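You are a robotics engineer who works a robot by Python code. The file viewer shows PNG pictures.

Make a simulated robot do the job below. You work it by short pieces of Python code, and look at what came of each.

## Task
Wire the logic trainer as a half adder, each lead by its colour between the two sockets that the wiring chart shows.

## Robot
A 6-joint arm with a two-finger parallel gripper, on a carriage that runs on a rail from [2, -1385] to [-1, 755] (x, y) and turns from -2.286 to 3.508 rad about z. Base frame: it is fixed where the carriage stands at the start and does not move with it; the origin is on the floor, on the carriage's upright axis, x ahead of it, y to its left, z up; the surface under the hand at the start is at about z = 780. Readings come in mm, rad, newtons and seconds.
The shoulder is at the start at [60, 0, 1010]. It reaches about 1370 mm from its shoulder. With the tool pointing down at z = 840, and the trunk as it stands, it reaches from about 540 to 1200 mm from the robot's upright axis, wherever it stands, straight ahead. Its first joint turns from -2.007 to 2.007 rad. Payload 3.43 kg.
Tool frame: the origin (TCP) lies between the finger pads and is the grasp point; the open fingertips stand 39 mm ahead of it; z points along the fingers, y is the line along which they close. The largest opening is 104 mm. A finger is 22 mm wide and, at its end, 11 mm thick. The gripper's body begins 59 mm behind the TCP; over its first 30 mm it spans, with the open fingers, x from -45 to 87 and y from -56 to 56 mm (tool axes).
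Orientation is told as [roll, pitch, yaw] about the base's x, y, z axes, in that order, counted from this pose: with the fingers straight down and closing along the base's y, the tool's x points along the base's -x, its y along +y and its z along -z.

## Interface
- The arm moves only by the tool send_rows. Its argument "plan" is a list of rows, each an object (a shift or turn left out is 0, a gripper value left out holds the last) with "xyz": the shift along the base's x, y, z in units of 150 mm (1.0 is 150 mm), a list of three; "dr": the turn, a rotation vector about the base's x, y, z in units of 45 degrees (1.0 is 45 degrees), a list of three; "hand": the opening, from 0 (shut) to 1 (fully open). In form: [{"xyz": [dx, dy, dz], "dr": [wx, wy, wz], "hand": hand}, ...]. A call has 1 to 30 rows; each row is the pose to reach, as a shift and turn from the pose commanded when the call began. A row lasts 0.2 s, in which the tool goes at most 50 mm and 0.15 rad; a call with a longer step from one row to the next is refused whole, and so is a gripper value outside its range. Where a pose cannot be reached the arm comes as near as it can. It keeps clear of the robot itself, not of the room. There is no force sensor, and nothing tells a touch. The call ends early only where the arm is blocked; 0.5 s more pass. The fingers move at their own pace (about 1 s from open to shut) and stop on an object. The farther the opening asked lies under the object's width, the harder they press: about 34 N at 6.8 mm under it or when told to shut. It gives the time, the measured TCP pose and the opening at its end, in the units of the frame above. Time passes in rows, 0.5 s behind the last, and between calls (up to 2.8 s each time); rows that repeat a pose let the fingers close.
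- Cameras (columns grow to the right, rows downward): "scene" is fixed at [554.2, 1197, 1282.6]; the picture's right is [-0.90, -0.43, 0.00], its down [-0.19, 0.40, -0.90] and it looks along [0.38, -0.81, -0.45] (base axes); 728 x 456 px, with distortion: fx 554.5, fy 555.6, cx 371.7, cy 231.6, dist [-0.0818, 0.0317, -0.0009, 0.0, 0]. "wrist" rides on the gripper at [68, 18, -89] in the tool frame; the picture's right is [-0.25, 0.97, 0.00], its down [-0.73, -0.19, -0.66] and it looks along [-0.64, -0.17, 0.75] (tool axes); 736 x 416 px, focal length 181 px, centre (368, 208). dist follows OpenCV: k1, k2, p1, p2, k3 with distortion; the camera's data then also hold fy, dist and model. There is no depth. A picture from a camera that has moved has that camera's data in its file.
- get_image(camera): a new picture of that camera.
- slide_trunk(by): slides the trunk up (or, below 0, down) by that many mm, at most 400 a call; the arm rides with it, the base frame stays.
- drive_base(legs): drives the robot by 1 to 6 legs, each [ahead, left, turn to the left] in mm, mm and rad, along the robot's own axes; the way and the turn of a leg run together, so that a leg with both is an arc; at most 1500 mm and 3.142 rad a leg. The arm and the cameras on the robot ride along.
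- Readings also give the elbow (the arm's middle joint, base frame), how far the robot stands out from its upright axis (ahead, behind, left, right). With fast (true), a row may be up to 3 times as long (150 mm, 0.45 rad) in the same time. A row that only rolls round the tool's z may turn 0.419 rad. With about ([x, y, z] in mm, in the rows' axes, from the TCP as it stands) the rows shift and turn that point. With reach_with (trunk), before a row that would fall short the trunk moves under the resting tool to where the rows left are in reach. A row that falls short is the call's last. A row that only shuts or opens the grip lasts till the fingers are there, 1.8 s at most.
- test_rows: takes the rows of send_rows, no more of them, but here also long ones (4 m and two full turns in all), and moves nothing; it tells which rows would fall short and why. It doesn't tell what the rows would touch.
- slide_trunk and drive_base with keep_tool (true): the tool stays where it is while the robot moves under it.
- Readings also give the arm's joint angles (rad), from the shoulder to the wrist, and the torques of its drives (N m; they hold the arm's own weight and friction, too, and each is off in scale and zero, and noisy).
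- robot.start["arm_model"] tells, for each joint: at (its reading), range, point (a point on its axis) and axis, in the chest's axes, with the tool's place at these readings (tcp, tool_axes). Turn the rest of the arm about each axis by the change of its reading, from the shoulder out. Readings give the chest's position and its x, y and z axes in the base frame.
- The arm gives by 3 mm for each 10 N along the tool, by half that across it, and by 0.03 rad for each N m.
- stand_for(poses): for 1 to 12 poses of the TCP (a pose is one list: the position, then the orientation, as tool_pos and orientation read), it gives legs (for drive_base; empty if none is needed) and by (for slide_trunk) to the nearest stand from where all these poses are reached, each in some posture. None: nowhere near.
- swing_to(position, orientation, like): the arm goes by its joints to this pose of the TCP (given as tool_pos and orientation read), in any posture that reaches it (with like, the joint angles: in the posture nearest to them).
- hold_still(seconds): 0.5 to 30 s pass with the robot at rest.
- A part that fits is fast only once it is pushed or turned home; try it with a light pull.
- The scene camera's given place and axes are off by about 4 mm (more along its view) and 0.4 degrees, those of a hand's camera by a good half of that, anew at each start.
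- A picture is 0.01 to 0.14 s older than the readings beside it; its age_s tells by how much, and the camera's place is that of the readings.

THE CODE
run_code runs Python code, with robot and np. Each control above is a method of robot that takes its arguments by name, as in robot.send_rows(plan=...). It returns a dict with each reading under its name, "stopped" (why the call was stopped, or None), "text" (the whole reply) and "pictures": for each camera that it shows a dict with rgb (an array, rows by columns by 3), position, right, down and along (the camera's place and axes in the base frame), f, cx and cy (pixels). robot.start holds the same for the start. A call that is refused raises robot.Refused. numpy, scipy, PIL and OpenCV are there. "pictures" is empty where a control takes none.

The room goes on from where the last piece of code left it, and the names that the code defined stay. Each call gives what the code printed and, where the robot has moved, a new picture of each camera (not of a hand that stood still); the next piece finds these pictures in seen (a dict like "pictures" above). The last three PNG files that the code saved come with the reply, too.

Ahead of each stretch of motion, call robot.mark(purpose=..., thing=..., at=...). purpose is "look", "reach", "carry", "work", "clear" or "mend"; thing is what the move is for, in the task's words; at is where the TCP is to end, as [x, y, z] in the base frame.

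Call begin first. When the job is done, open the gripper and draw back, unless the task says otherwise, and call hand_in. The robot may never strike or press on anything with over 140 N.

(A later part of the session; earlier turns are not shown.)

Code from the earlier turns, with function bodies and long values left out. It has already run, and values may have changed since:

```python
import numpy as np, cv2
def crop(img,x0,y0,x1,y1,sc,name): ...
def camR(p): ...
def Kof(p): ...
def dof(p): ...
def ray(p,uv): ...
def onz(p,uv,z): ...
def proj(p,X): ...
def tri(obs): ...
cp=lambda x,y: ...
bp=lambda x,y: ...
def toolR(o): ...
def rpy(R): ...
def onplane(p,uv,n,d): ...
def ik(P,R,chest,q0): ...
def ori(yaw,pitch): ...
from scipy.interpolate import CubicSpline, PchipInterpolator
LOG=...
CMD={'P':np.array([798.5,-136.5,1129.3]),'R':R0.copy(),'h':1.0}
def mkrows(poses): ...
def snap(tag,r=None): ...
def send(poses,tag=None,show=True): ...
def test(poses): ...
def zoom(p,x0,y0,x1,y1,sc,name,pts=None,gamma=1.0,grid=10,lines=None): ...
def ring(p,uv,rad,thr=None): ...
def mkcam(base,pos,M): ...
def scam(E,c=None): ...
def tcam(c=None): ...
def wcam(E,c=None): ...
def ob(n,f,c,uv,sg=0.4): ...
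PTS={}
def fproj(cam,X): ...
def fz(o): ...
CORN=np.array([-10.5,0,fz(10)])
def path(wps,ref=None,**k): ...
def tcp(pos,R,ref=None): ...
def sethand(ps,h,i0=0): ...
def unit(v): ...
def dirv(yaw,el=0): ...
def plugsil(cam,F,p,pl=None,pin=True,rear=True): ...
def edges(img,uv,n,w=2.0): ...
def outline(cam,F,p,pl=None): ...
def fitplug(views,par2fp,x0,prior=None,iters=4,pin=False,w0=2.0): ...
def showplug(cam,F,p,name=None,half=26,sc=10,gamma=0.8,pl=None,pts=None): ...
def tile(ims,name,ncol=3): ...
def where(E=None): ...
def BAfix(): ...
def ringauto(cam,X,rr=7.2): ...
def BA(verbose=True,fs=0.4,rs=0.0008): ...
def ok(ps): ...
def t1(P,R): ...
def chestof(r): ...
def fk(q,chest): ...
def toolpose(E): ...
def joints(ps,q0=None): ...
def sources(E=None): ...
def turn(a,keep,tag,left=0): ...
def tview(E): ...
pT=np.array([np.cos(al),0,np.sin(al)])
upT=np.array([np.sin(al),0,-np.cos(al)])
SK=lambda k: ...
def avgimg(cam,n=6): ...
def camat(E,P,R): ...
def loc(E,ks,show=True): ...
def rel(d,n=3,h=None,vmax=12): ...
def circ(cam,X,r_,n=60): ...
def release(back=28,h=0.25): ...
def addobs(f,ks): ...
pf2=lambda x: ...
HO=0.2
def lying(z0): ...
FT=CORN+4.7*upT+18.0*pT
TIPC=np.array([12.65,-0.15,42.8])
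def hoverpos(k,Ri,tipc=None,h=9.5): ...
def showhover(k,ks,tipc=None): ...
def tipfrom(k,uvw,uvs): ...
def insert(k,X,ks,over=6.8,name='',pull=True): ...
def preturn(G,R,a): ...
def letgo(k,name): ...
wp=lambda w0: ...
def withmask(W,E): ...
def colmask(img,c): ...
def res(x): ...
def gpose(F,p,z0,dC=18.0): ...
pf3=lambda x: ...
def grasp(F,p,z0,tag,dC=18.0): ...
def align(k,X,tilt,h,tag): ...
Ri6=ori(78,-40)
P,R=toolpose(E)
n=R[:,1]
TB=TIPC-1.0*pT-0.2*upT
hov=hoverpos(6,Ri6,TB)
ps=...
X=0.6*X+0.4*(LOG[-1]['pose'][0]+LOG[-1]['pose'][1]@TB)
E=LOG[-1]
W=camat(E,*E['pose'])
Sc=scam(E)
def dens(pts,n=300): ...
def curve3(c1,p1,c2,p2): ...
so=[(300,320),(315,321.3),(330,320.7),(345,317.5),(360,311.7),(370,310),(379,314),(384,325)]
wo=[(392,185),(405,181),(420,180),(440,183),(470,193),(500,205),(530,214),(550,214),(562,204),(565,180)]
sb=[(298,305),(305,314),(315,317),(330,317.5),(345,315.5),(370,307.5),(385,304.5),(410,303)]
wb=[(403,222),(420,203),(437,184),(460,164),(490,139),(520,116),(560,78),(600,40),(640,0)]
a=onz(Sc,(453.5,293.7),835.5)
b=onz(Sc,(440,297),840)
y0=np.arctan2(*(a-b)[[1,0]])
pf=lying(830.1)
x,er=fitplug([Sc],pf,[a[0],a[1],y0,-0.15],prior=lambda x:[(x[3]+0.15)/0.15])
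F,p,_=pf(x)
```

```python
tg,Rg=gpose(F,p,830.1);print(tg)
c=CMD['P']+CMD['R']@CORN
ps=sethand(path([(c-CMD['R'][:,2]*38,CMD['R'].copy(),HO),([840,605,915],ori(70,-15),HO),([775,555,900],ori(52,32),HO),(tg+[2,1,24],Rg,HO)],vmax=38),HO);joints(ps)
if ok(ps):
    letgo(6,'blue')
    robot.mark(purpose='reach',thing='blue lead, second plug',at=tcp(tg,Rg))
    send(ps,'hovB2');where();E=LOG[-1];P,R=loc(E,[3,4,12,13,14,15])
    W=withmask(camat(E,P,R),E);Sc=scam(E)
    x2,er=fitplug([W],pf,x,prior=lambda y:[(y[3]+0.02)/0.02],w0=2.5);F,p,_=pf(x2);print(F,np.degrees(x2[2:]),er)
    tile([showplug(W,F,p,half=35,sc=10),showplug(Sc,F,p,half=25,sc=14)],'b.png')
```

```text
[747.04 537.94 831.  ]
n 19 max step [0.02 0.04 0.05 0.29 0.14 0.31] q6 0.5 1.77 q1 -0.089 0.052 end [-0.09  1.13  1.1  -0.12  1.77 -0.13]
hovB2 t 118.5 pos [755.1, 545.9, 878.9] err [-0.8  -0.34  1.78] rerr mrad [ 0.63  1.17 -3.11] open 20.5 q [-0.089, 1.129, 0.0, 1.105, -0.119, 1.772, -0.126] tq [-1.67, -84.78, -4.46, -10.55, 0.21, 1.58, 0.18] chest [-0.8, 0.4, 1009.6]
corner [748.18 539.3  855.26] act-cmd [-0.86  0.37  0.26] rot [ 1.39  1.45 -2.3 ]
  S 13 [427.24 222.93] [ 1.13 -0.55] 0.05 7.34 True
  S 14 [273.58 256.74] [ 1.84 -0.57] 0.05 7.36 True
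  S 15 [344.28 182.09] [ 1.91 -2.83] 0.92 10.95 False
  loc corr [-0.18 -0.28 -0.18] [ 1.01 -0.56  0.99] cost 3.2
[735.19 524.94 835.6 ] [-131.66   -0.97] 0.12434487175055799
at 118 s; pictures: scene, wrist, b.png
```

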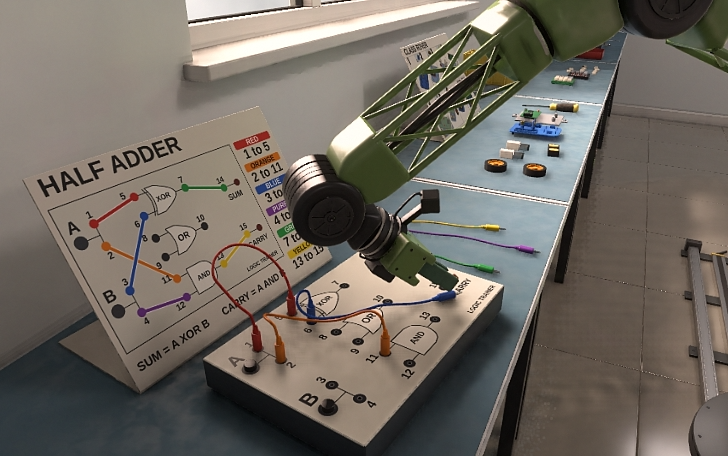

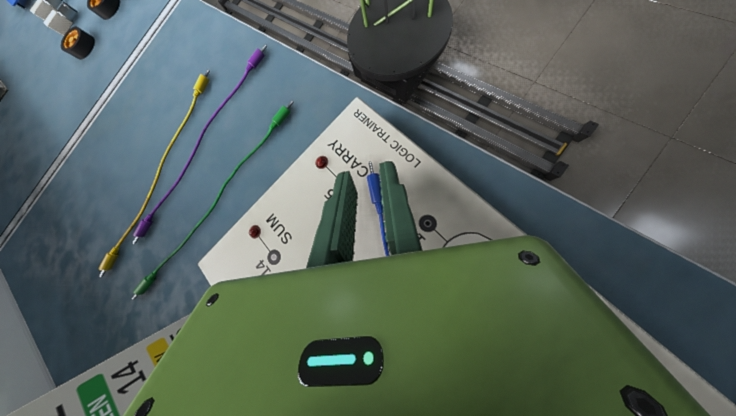

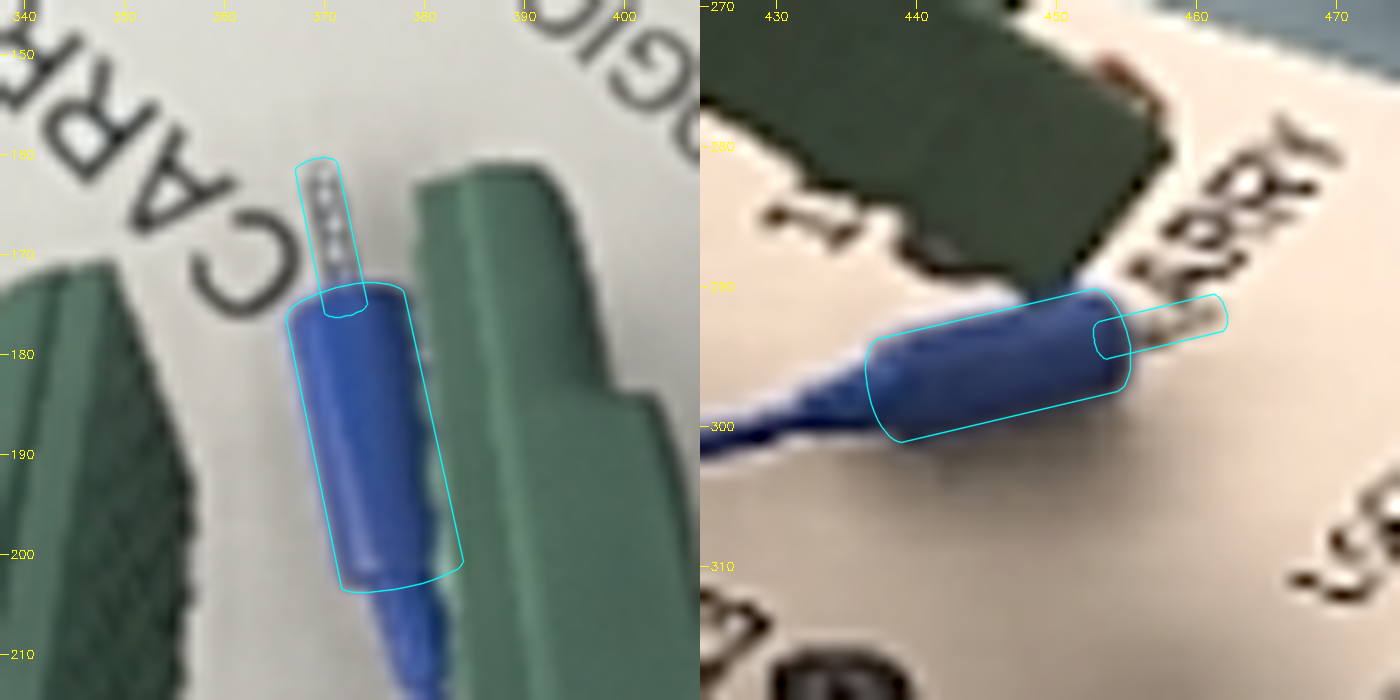

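```python
r=grasp(F,p,830.1,'gripB2');E=LOG[-1]
showplug(tview(E),FT,pT,'c.png',half=28,sc=11)
Ri=ori(4,-40);hov=hoverpos(3,Ri)
if 10<r['opening']<13.5:
    c=CMD['P']+CMD['R']@CORN
    robot.mark(purpose='carry',thing='blue lead, second plug to socket 3',at=tcp(hov-[0,0,22],Ri))
    ps=path([(c+[3,6,35],ori(46,46),0),([755,610,955],ori(28,15),0),([775,705,985],ori(12,-15),0),([805,764,930],ori(4,-35),0),(hov+[-1,0,16],ori(4,-40),0),(hov,Ri,0)],vmax=34)
    joints(ps)
    if ok(ps):
        r=send(ps,'hovS3');where();showhover(3,[3,4,7,8,9,10,12])
```

```text
gripB2 t 120.3 pos [753.1, 547.0, 854.3] err [-0.35  1.16  2.07] rerr mrad [-3.61  2.33 -0.01] open 11.9 q [-0.094, 1.145, 0.0, 1.124, -0.138, 1.723, -0.138] tq [-0.35, -83.36, -3.38, -11.68, 0.01, 1.43, 0.37] chest [-0.8, 0.4, 1009.6]
corner [746.7  538.78 830.38] act-cmd [-0.34  0.14  0.43] rot [-2.31  1.87  0.51]
target [747.2  538.44 831.2 ] off [ 0.16 -0.19  1.25]
n 21 max step [0.03 0.05 0.04 0.24 0.12 0.27] q6 0.52 1.72 q1 -0.306 -0.084 end [-0.31  0.98  1.43 -1.2   0.52  1.82]
hovS3 t 124.9 pos [790.6, 764.6, 881.2] err [ 0.36 -0.13  0.67] rerr mrad [-0.15  2.13  2.19] open 11.9 q [-0.305, 0.979, 0.0, 1.428, -1.194, 0.524, 1.815] tq [-1.74, -80.82, -3.5, -10.84, -0.09, 0.62, 0.32] chest [-0.8, 0.5, 1009.6]
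corner [812.8  765.71 870.86] act-cmd [ 0.49 -0.56  0.35] rot [-2.14  0.29  0.34]
  S 3 [361.05 139.97] [-0.85 -0.64] 0.07 7.5 True
  S 4 [360.41 102.29] [-0.92 -1.07] 0.05 7.57 True
  S 7 [230.63 204.93] [ 0.33 -0.26] 0.08 8.44 False
  S 8 [284.24 179.74] [-0.63 -0.53] 0.09 7.57 True
  S 9 [266.91 166.52] [-0.91 -0.58] 0.09 7.61 True
  S 10 [170.73 189.07] [-0.78 -0.63] 0.12 7.38 True
  S 12 [179.34  99.49] [-2.01 -1.27] 0.05 7.6 True
  loc corr [-0.34 -0.21 -0.22] [0.41 0.48 0.47] cost 1.9
nominal tip rel [ 0.91 -0.17 10.33] px w [363.2  152.42] px s [330.51 377.6 ] axis [-0. -0. -1.]
at 125 s; pictures: scene, wrist, c.png, a.png, b.png
```

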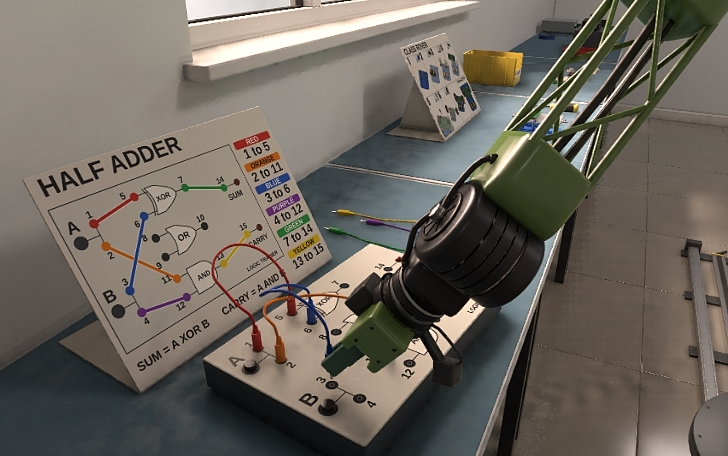

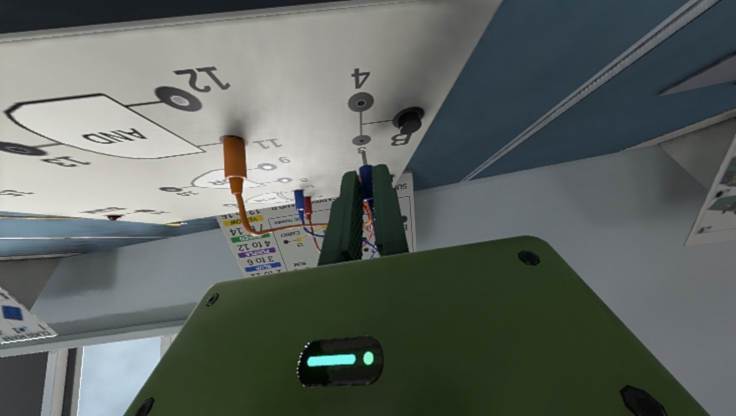

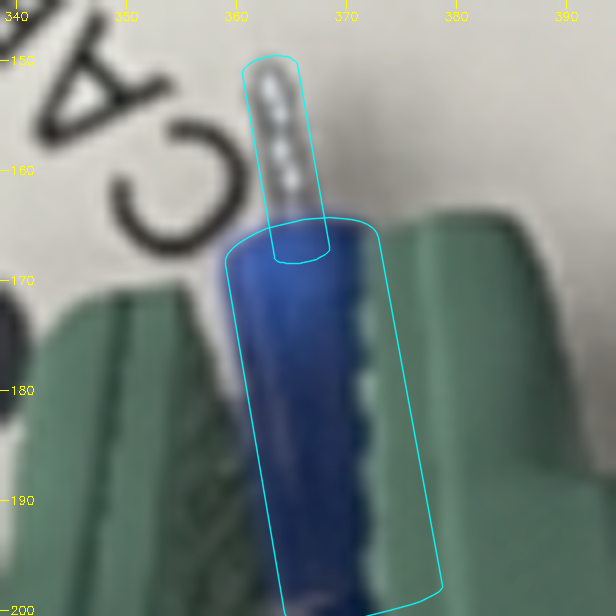

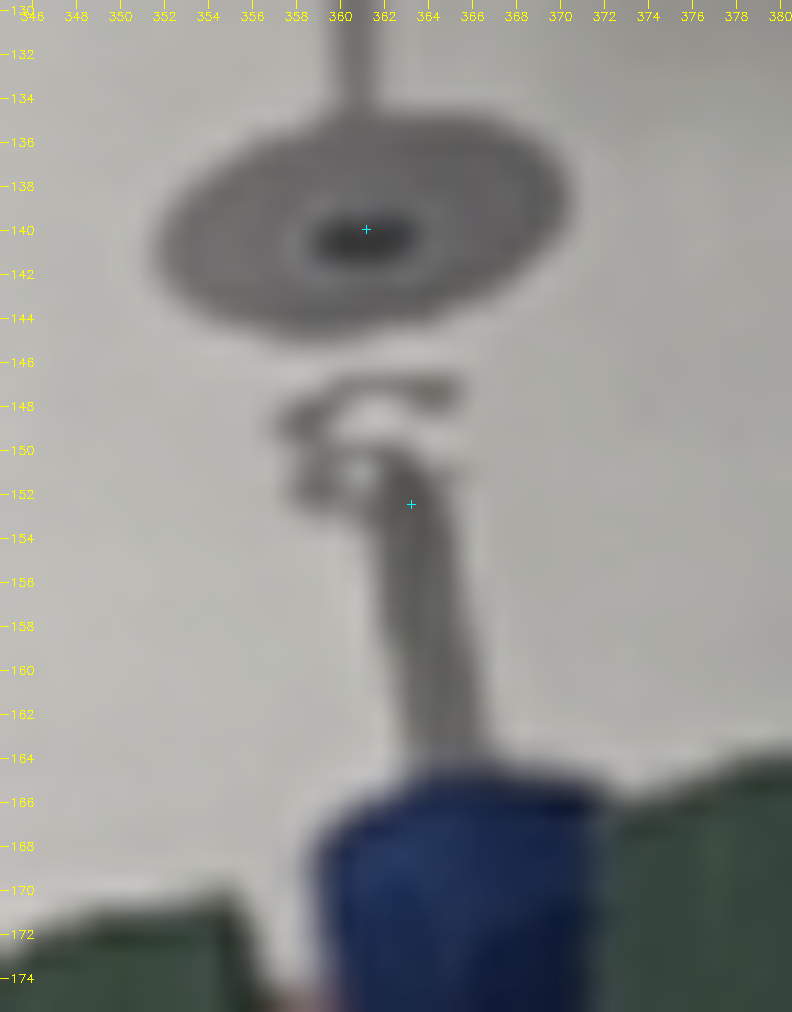

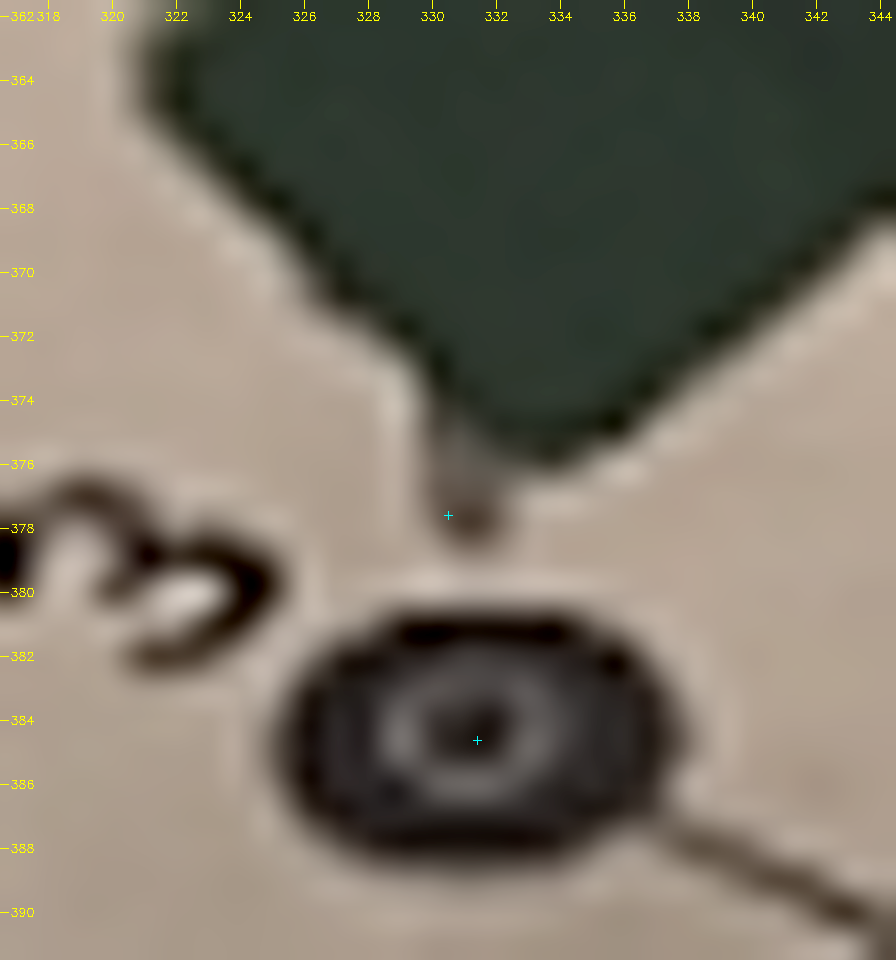

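```python
Sc=scam(LOG[0]);print('button B cap top',onz(Sc,(327,403.5),843),'base',onz(Sc,(327.5,408),831))
X=tipfrom(3,(362.9,151.8),(331.1,377.3))
insert(3,X,[4,8,9,10,12],name='blue')
E=LOG[-1];zoom(E['scene'],200,225,480,425,5,'b.png',grid=20)
```

```text
button B cap top [790.78 806.77 843.  ] base [793.33 801.93 831.  ]
tip rel [ 0.26 -0.43 10.38] [array([-0.14,  0.37]), array([0.01, 0.26])] tool [13.13 -0.37 42.34]
in3 t 126.4 pos [791.0, 765.8, 858.3] err [1.02 0.64 7.54] rerr mrad [  1.79 -14.78  -0.16] open 11.9 q [-0.309, 1.005, 0.0, 1.435, -1.269, 0.517, 1.899] tq [-1.25, -60.46, -2.58, -1.94, 2.31, -0.07, 0.11] chest [0.1, -1.0, 1010.4]
corner [811.55 766.57 848.31] act-cmd [-0.5  -0.13  7.58] rot [  0.76 -12.95  -0.83]
tip centre rel [  0.1   -0.1  -12.48]
pull3 t 127.2 pos [791.1, 765.8, 858.5] err [ 1.12  0.64 -0.86] rerr mrad [ 0.2  -2.86  1.19] open 11.9 q [-0.307, 1.002, 0.0, 1.433, -1.246, 0.515, 1.876] tq [-0.33, -79.76, -2.15, -9.58, 0.07, 0.94, 0.42] chest [0.5, -0.5, 1009.2]
corner [812.08 766.45 848.44] act-cmd [ 0.03 -0.26 -0.9 ] rot [-1.31 -3.97  0.68]
tip centre rel [ -0.19  -0.18 -12.48]
at 127 s; pictures: scene, wrist, a.png, b.png
```

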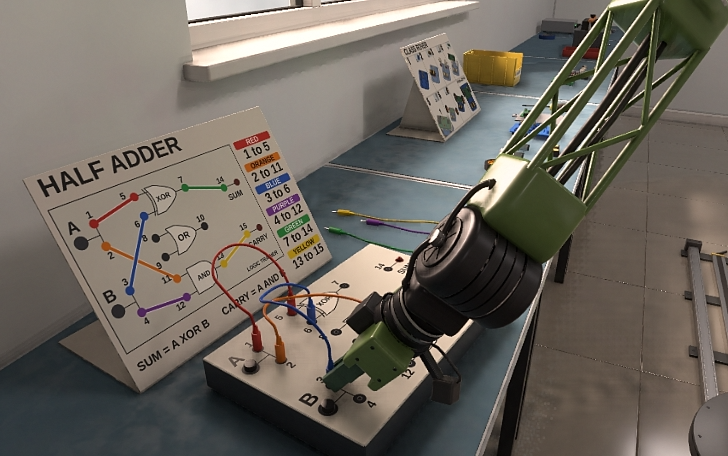

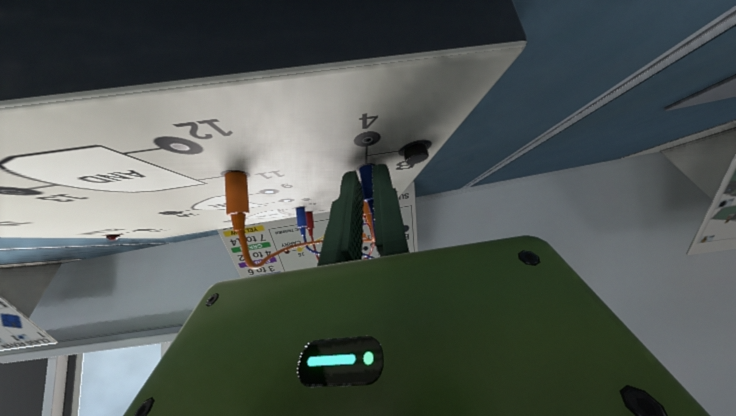

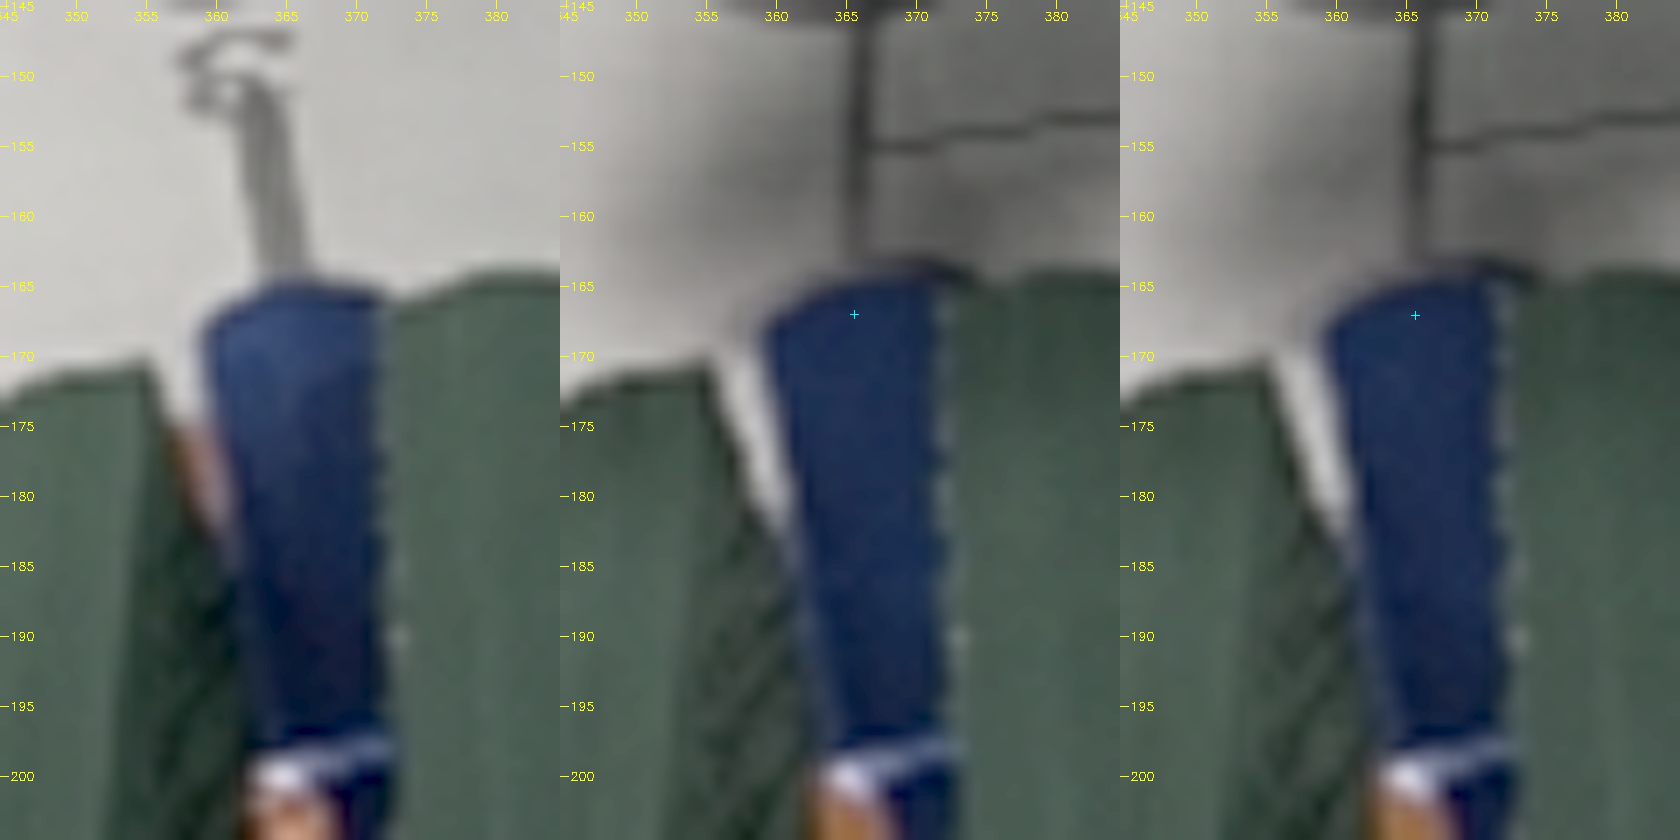

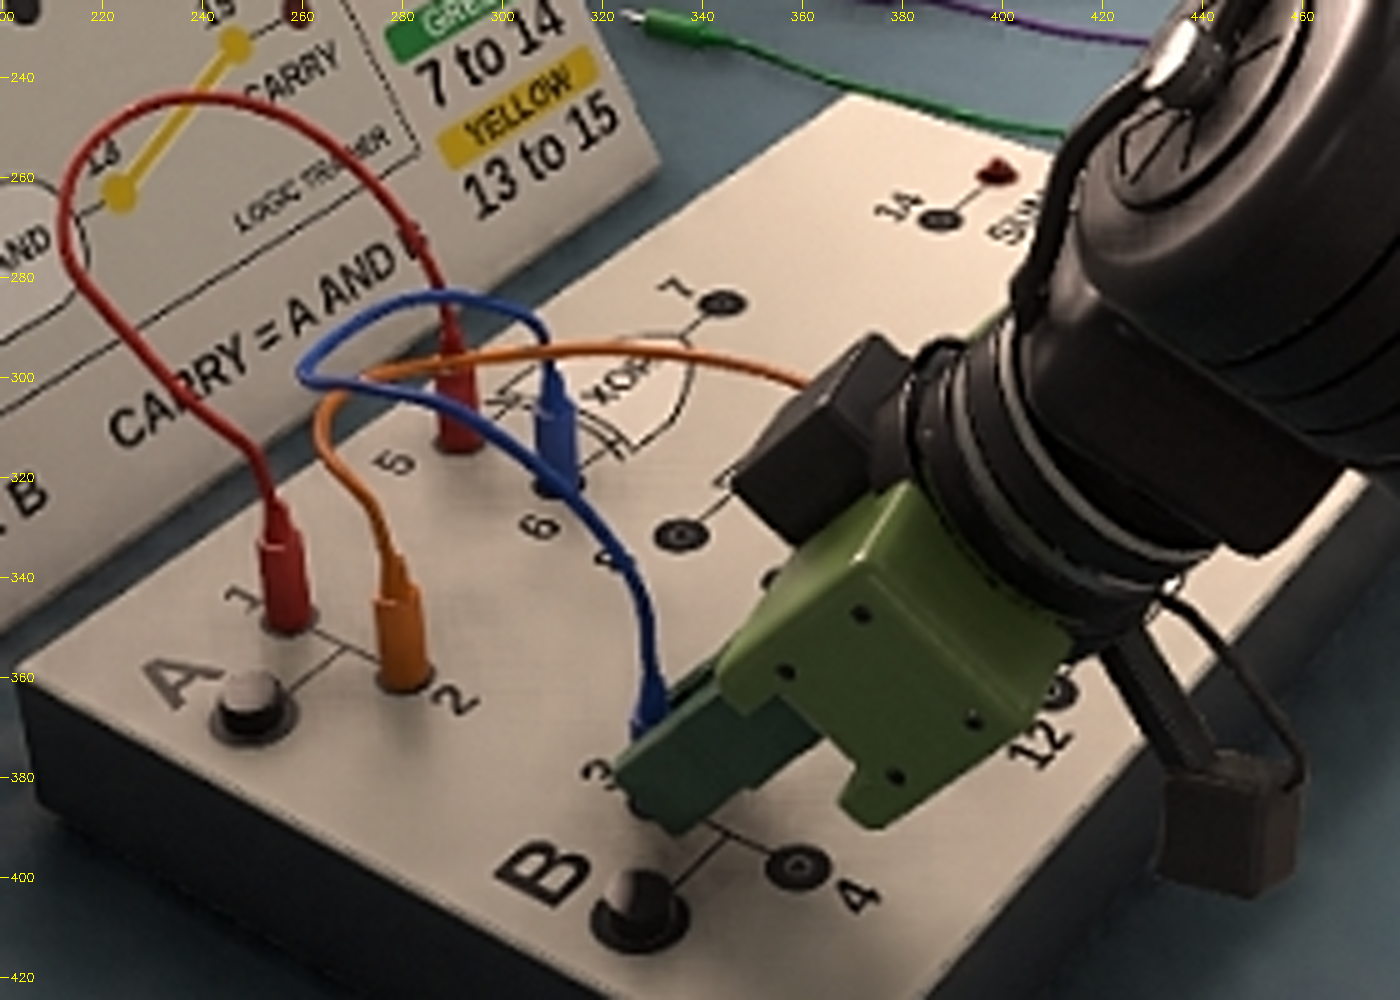

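```python
pp_=dirv(np.radians(177.7));Fp=PTS['Ppn']+pp_*12.7;Fp[2]=785.7;print(Fp)
tg,Rg=gpose(Fp,pp_,780.2)
c=CMD['P']+CMD['R']@CORN
ps=sethand(path([(c-CMD['R'][:,2]*38,CMD['R'].copy(),HO),([745,715,925],ori(3,-28),HO),([712,560,925],ori(1,0),HO),([690,370,895],ori(-1,32),HO),(tg+[2,1,26],Rg,HO)],vmax=42),HO);joints(ps)
if ok(ps):
    letgo(3,'blue')
    robot.mark(purpose='reach',thing='purple lead, first plug',at=tcp(tg,Rg))
    send(ps,'hovP1');where();E=LOG[-1];W=withmask(wcam(E),E)
    pf=lying(780.2);x,er=fitplug([W],pf,[Fp[0],Fp[1],np.radians(177.7),0],prior=lambda x:[x[3]/0.002,(x[2]-np.radians(177.7))/0.02],w0=2.5);F,p,_=pf(x);print(F,np.degrees(x[2:]),er)
    showplug(W,F,p,'a.png',half=35,sc=10)
```

```text
[662.52 244.16 785.7 ]
n 21 max step [0.06 0.05 0.04 0.26 0.09 0.24] q6 0.52 1.3 q1 -0.33 0.32 end [0.32 0.97 1.74 0.23 1.3  0.13]
hovP1 t 132.5 pos [691.0, 243.5, 828.3] err [-1.52 -0.54 -0.92] rerr mrad [-1.39 -2.61  1.67] open 20.4 q [0.321, 0.965, 0.0, 1.74, 0.227, 1.295, 0.126] tq [-1.51, -75.92, -4.52, -5.7, 0.52, 1.73, 0.22] chest [0.4, -0.6, 1009.5]
corner [681.24 242.8  806.83] act-cmd [-1.26 -1.64 -0.27] rot [-0.63 -2.42  2.  ]
[664.19 242.41 785.7 ] [177.67   0.  ] 0.10023169080166751
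at 132 s; pictures: scene, wrist, a.png
```

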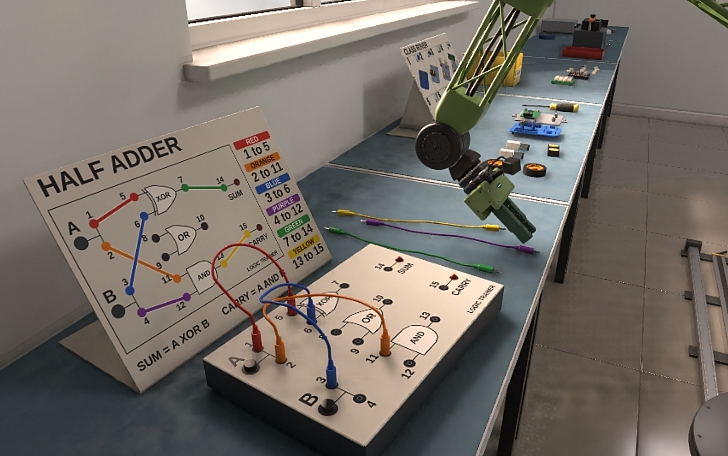

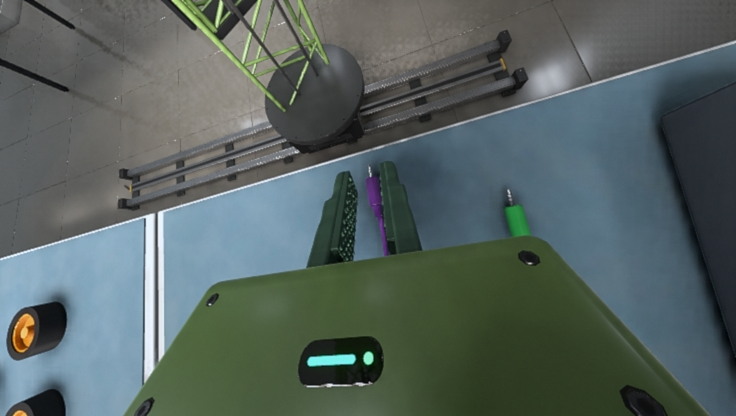

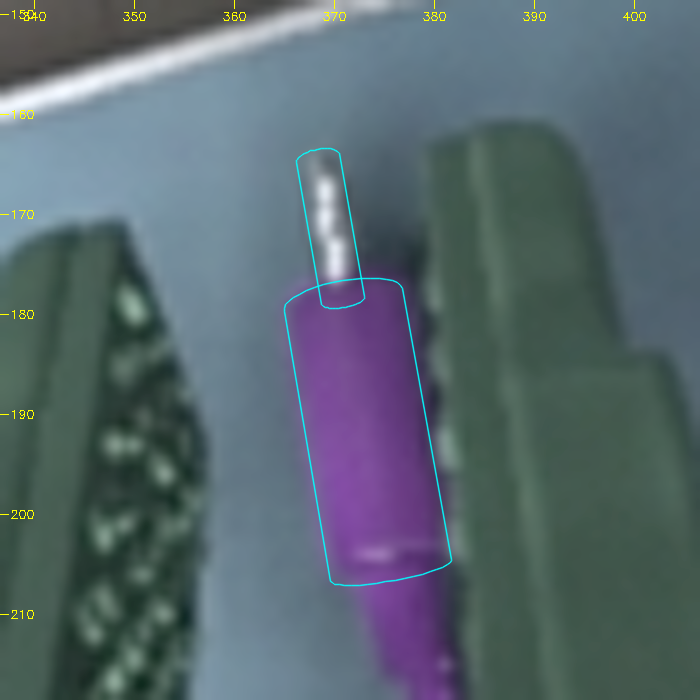

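```python
r=grasp(F,p,780.2,'gripP1');E=LOG[-1]
showplug(tview(E),FT,pT,'c.png',half=28,sc=11)
Ri=ori(6,-40);hov=hoverpos(12,Ri)
if 10<r['opening']<13.5:
    c=CMD['P']+CMD['R']@CORN
    robot.mark(purpose='carry',thing='purple lead, first plug to socket 12',at=tcp(hov-[0,0,22],Ri))
    ps=path([(c+[5,0,45],CMD['R'].copy(),0),([745,243,1000],ori(-1,32),0),([768,262,1122],ori(1,16),0),([752,370,1146],ori(4,12),0),([731,480,1142],ori(6,11),0)],vmax=36,ramp=0.3)
    joints(ps)
    if ok(ps):
        send(ps,'hangP');E=LOG[-1]
        zoom(E['scene'],400,0,640,330,3.5,'b.png',grid=20)
```

```text
gripP1 t 134.5 pos [693.8, 243.6, 803.9] err [0.35 0.68 0.42] rerr mrad [-1.39 -2.61  2.23] open 11.6 q [0.321, 0.998, 0.0, 1.733, 0.229, 1.271, 0.12] tq [-1.02, -74.76, -3.24, -4.35, 0.42, 1.41, 0.21] chest [0.4, -0.7, 1009.5]
corner [682.88 242.78 781.11] act-cmd [-0.56 -0.54 -0.26] rot [-1.19 -1.53  1.78]
target [682.18 241.68 781.1 ] off [-1.26 -1.64 -0.27]
n 24 max step [0.04 0.05 0.02 0.02 0.03 0.03] q6 1.23 1.37 q1 0.006 0.324 end [0.01 0.59 1.49 0.09 1.24 0.42]
hangP t 139.7 pos [723.4, 480.0, 1165.1] err [-1.5   0.64 -0.39] rerr mrad [-4.32  3.59 -0.95] open 11.6 q [0.007, 0.586, 0.0, 1.491, 0.089, 1.241, 0.424] tq [-1.64, -62.65, -6.32, -13.89, 0.63, 0.72, 0.24] chest [0.4, -0.6, 1009.5]
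at 140 s; pictures: scene, wrist, c.png, b.png
```

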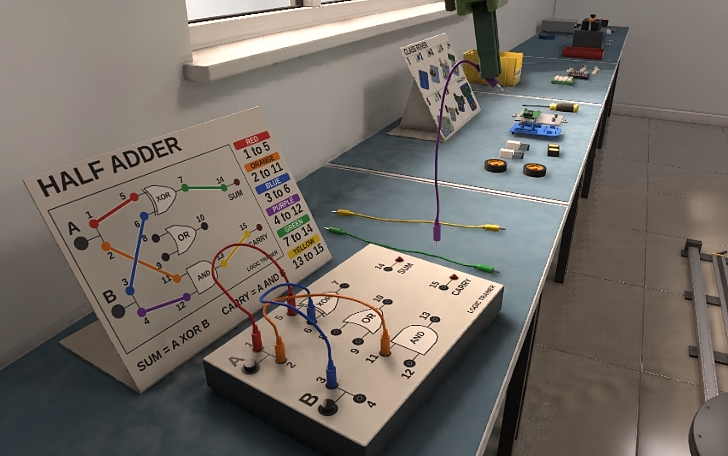

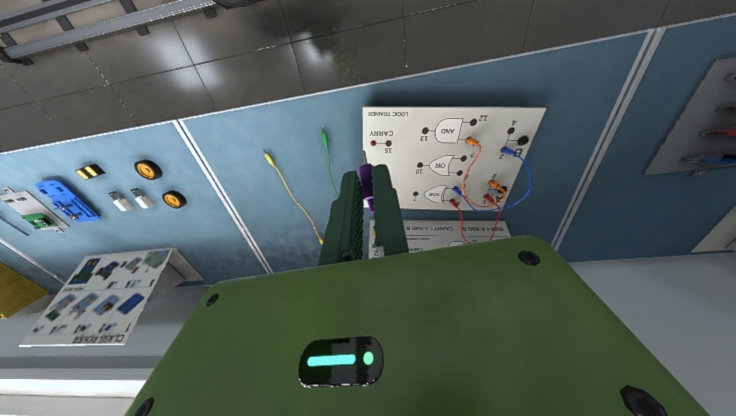

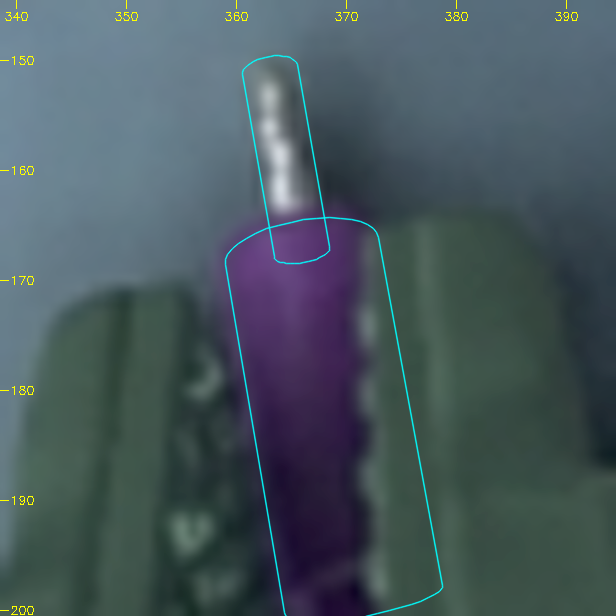

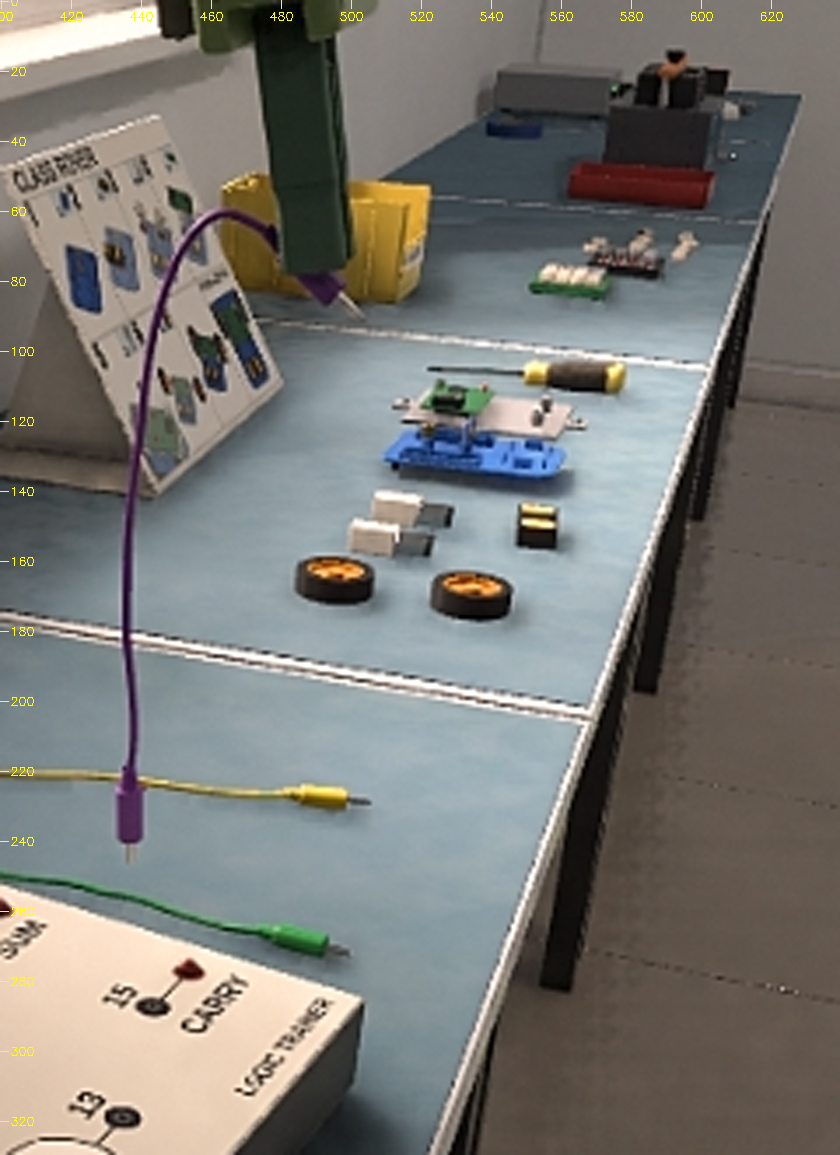

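```python
E=LOG[-1];P,R=toolpose(E);n=R[:,1];print('tip',onplane(scam(E),(436.4,246),n,n@P))
ps=path([([731,500,1097],ori(6,8),0),([729,578,1025],ori(6,-8),0),([734,660,935],ori(6,-30),0),(hov+[-3,-4,16],ori(6,-39),0),(hov,Ri,0)],vmax=30)
joints(ps)
if ok(ps):
    r=send(ps,'hovS12');where();showhover(12,[4,7,8,9,10,12,13,14,15])
```

```text
tip [778.71 483.36 885.34]
n 17 max step [0.03 0.04 0.03 0.3  0.1  0.31] q6 0.42 1.24 q1 -0.308 0.007 end [-0.31  0.88  1.73 -1.58  0.47  2.22]
hovS12 t 146.0 pos [722.4, 689.0, 881.2] err [0.52 0.28 0.67] rerr mrad [ 1.86  4.35 -0.8 ] open 12.1 q [-0.305, 0.874, 0.0, 1.728, -1.574, 0.459, 2.217] tq [0.92, -73.46, -3.93, -7.27, -0.03, 0.8, 0.28] chest [0.4, -0.7, 1009.5]
corner [744.23 690.37 871.01] act-cmd [ 0.35 -0.66  0.5 ] rot [2.45 3.16 0.7 ]
  S 4 [451.73 138.18] [ 0.03 -0.77] 0.05 7.33 True
  S 7 [300.57 203.62] [-0.14 -0.66] 0.08 8.28 False
  S 8 [363.16 183.98] [ 3.6  -0.84] 0.37 13.47 False
  S 9 [371.68 174.05] [11.6  -1.64] 1.01 21.29 False
  S 10 [281.24 191.13] [-0.76 -0.61] 0.08 7.43 True
  S 12 [361.32 139.57] [-0.5  -1.05] 0.06 7.56 True
  S 13 [243.59 165.67] [-1.09 -1.02] 0.1 7.54 True
  S 14 [239.79 208.18] [-0.94 -0.5 ] 0.18 8.38 False
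  S 15 [173.98 188.93] [-1.09 -0.92] 0.12 7.47 True
  loc corr [-0.85 -0.15  0.21] [0.78 0.25 0.51] cost 2.6
nominal tip rel [ 1.04 -0.37 10.53] px w [363.2  152.42] px s [408.72 355.76] axis [-0.  0. -1.]
at 146 s; pictures: scene, wrist, a.png, b.png
```

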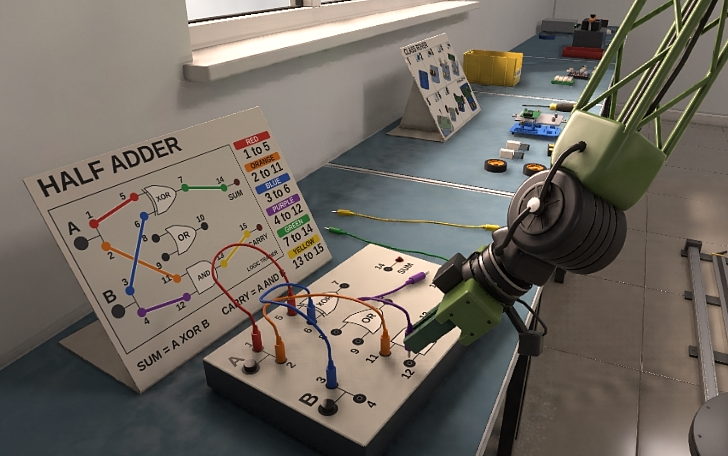

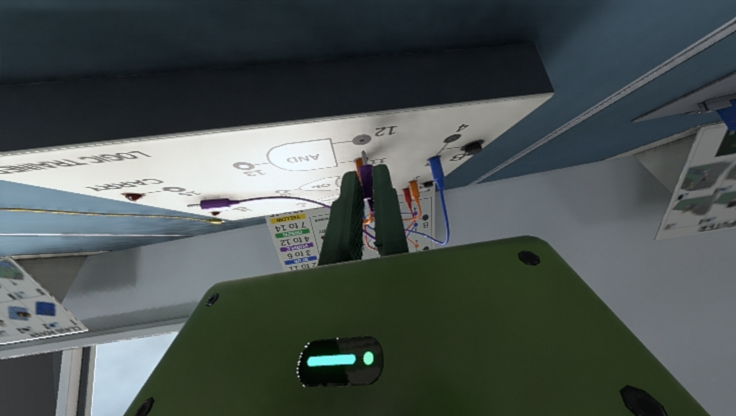

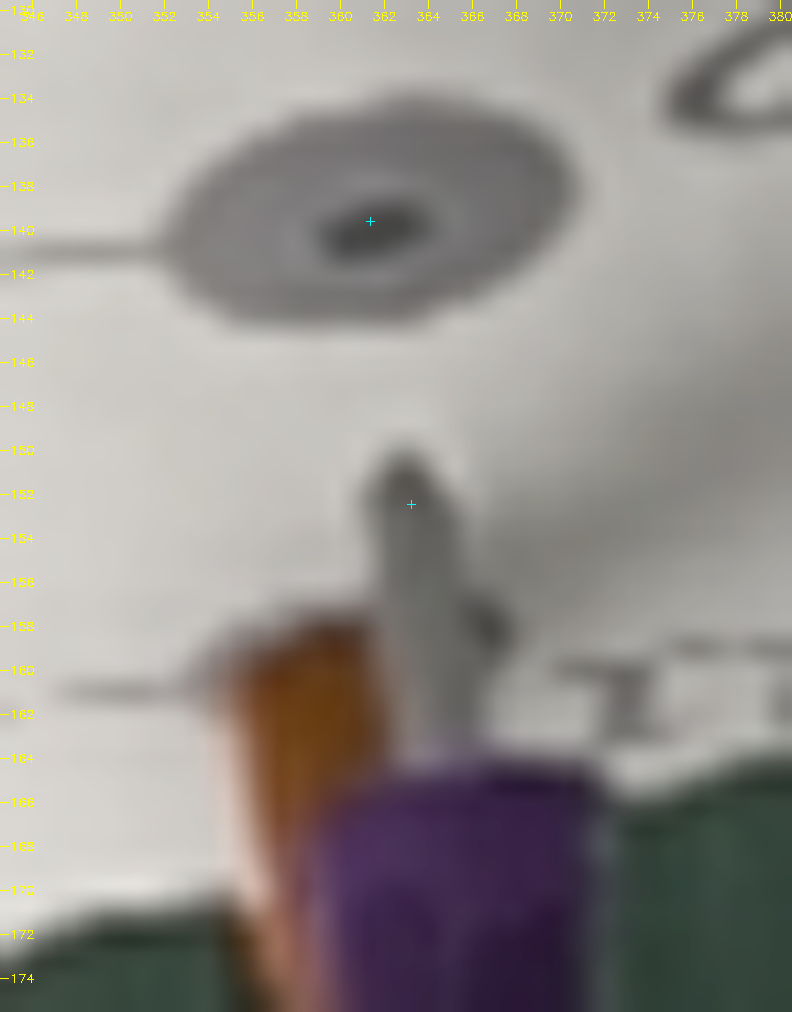

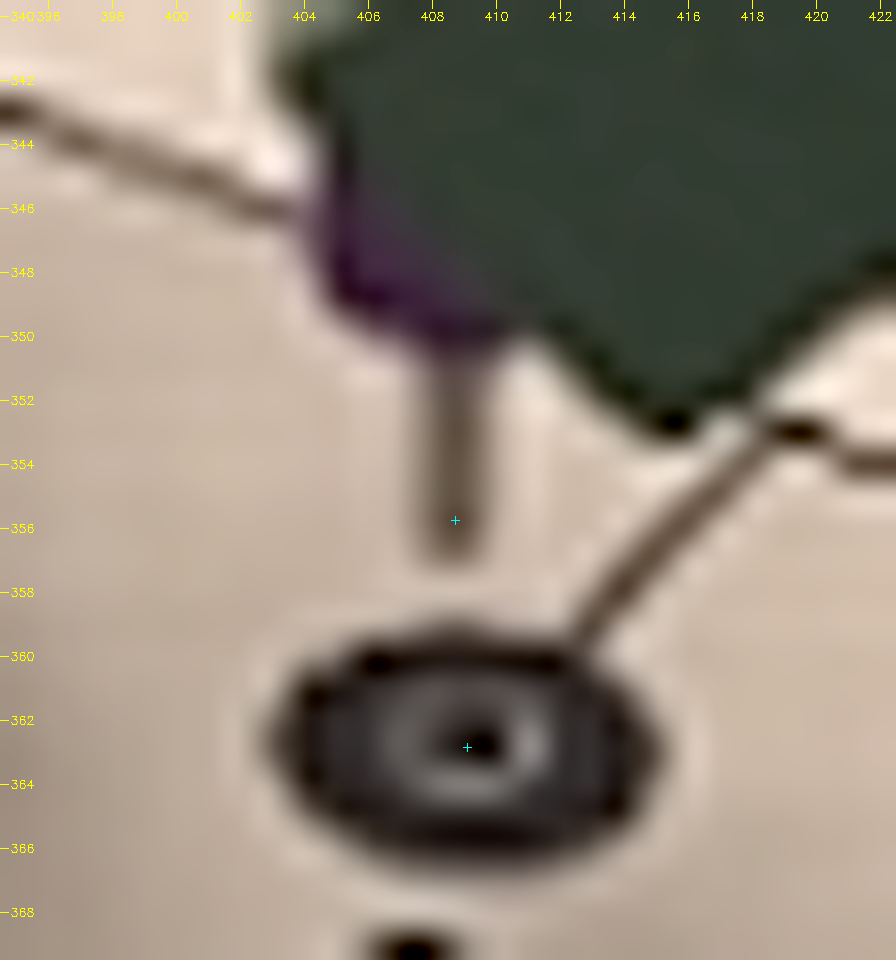

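```python
X=tipfrom(12,(363.0,151.7),(408.6,355.8))
insert(12,X,[4,10,13,15],name='purple')
E=LOG[-1];zoom(E['scene'],340,245,460,345,9,'b.png',grid=10);zoom(E['wrist'],150,170,330,250,7,'c.png',grid=10)
```

```text
tip rel [ 1.23 -0.57 10.08] [array([-0.12,  0.35]), array([0.03, 0.23])] tool [12.82 -0.37 43.25]
in12 t 147.7 pos [720.7, 689.1, 859.2] err [ 0.04 -0.2   8.15] rerr mrad [  4.91 -10.42  -0.48] open 11.7 q [-0.309, 0.904, 0.0, 1.733, -1.66, 0.473, 2.313] tq [-3.38, -56.81, -3.73, -1.87, 1.03, -1.45, 0.42] chest [-1.2, -0.7, 1009.4]
corner [742.01 690.62 848.79] act-cmd [-0.64 -0.98  7.76] rot [  4.32 -11.57  -0.84]
tip centre rel [  0.02  -0.1  -12.35]
pull12 t 148.7 pos [721.1, 689.2, 859.5] err [ 0.44 -0.1  -0.15] rerr mrad [ 1.3   2.28 -0.44] open 11.7 q [-0.307, 0.901, 0.0, 1.731, -1.628, 0.464, 2.278] tq [-1.46, -75.89, -4.53, -9.59, -0.07, 1.07, 0.53] chest [-0.5, 0.2, 1008.5]
corner [742.48 690.99 848.03] act-cmd [-0.17 -0.62 -1.6 ] rot [-0.2   1.53  0.25]
tip centre rel [ -0.05  -0.1  -12.35]
at 149 s; pictures: scene, wrist, a.png, b.png, c.png
```

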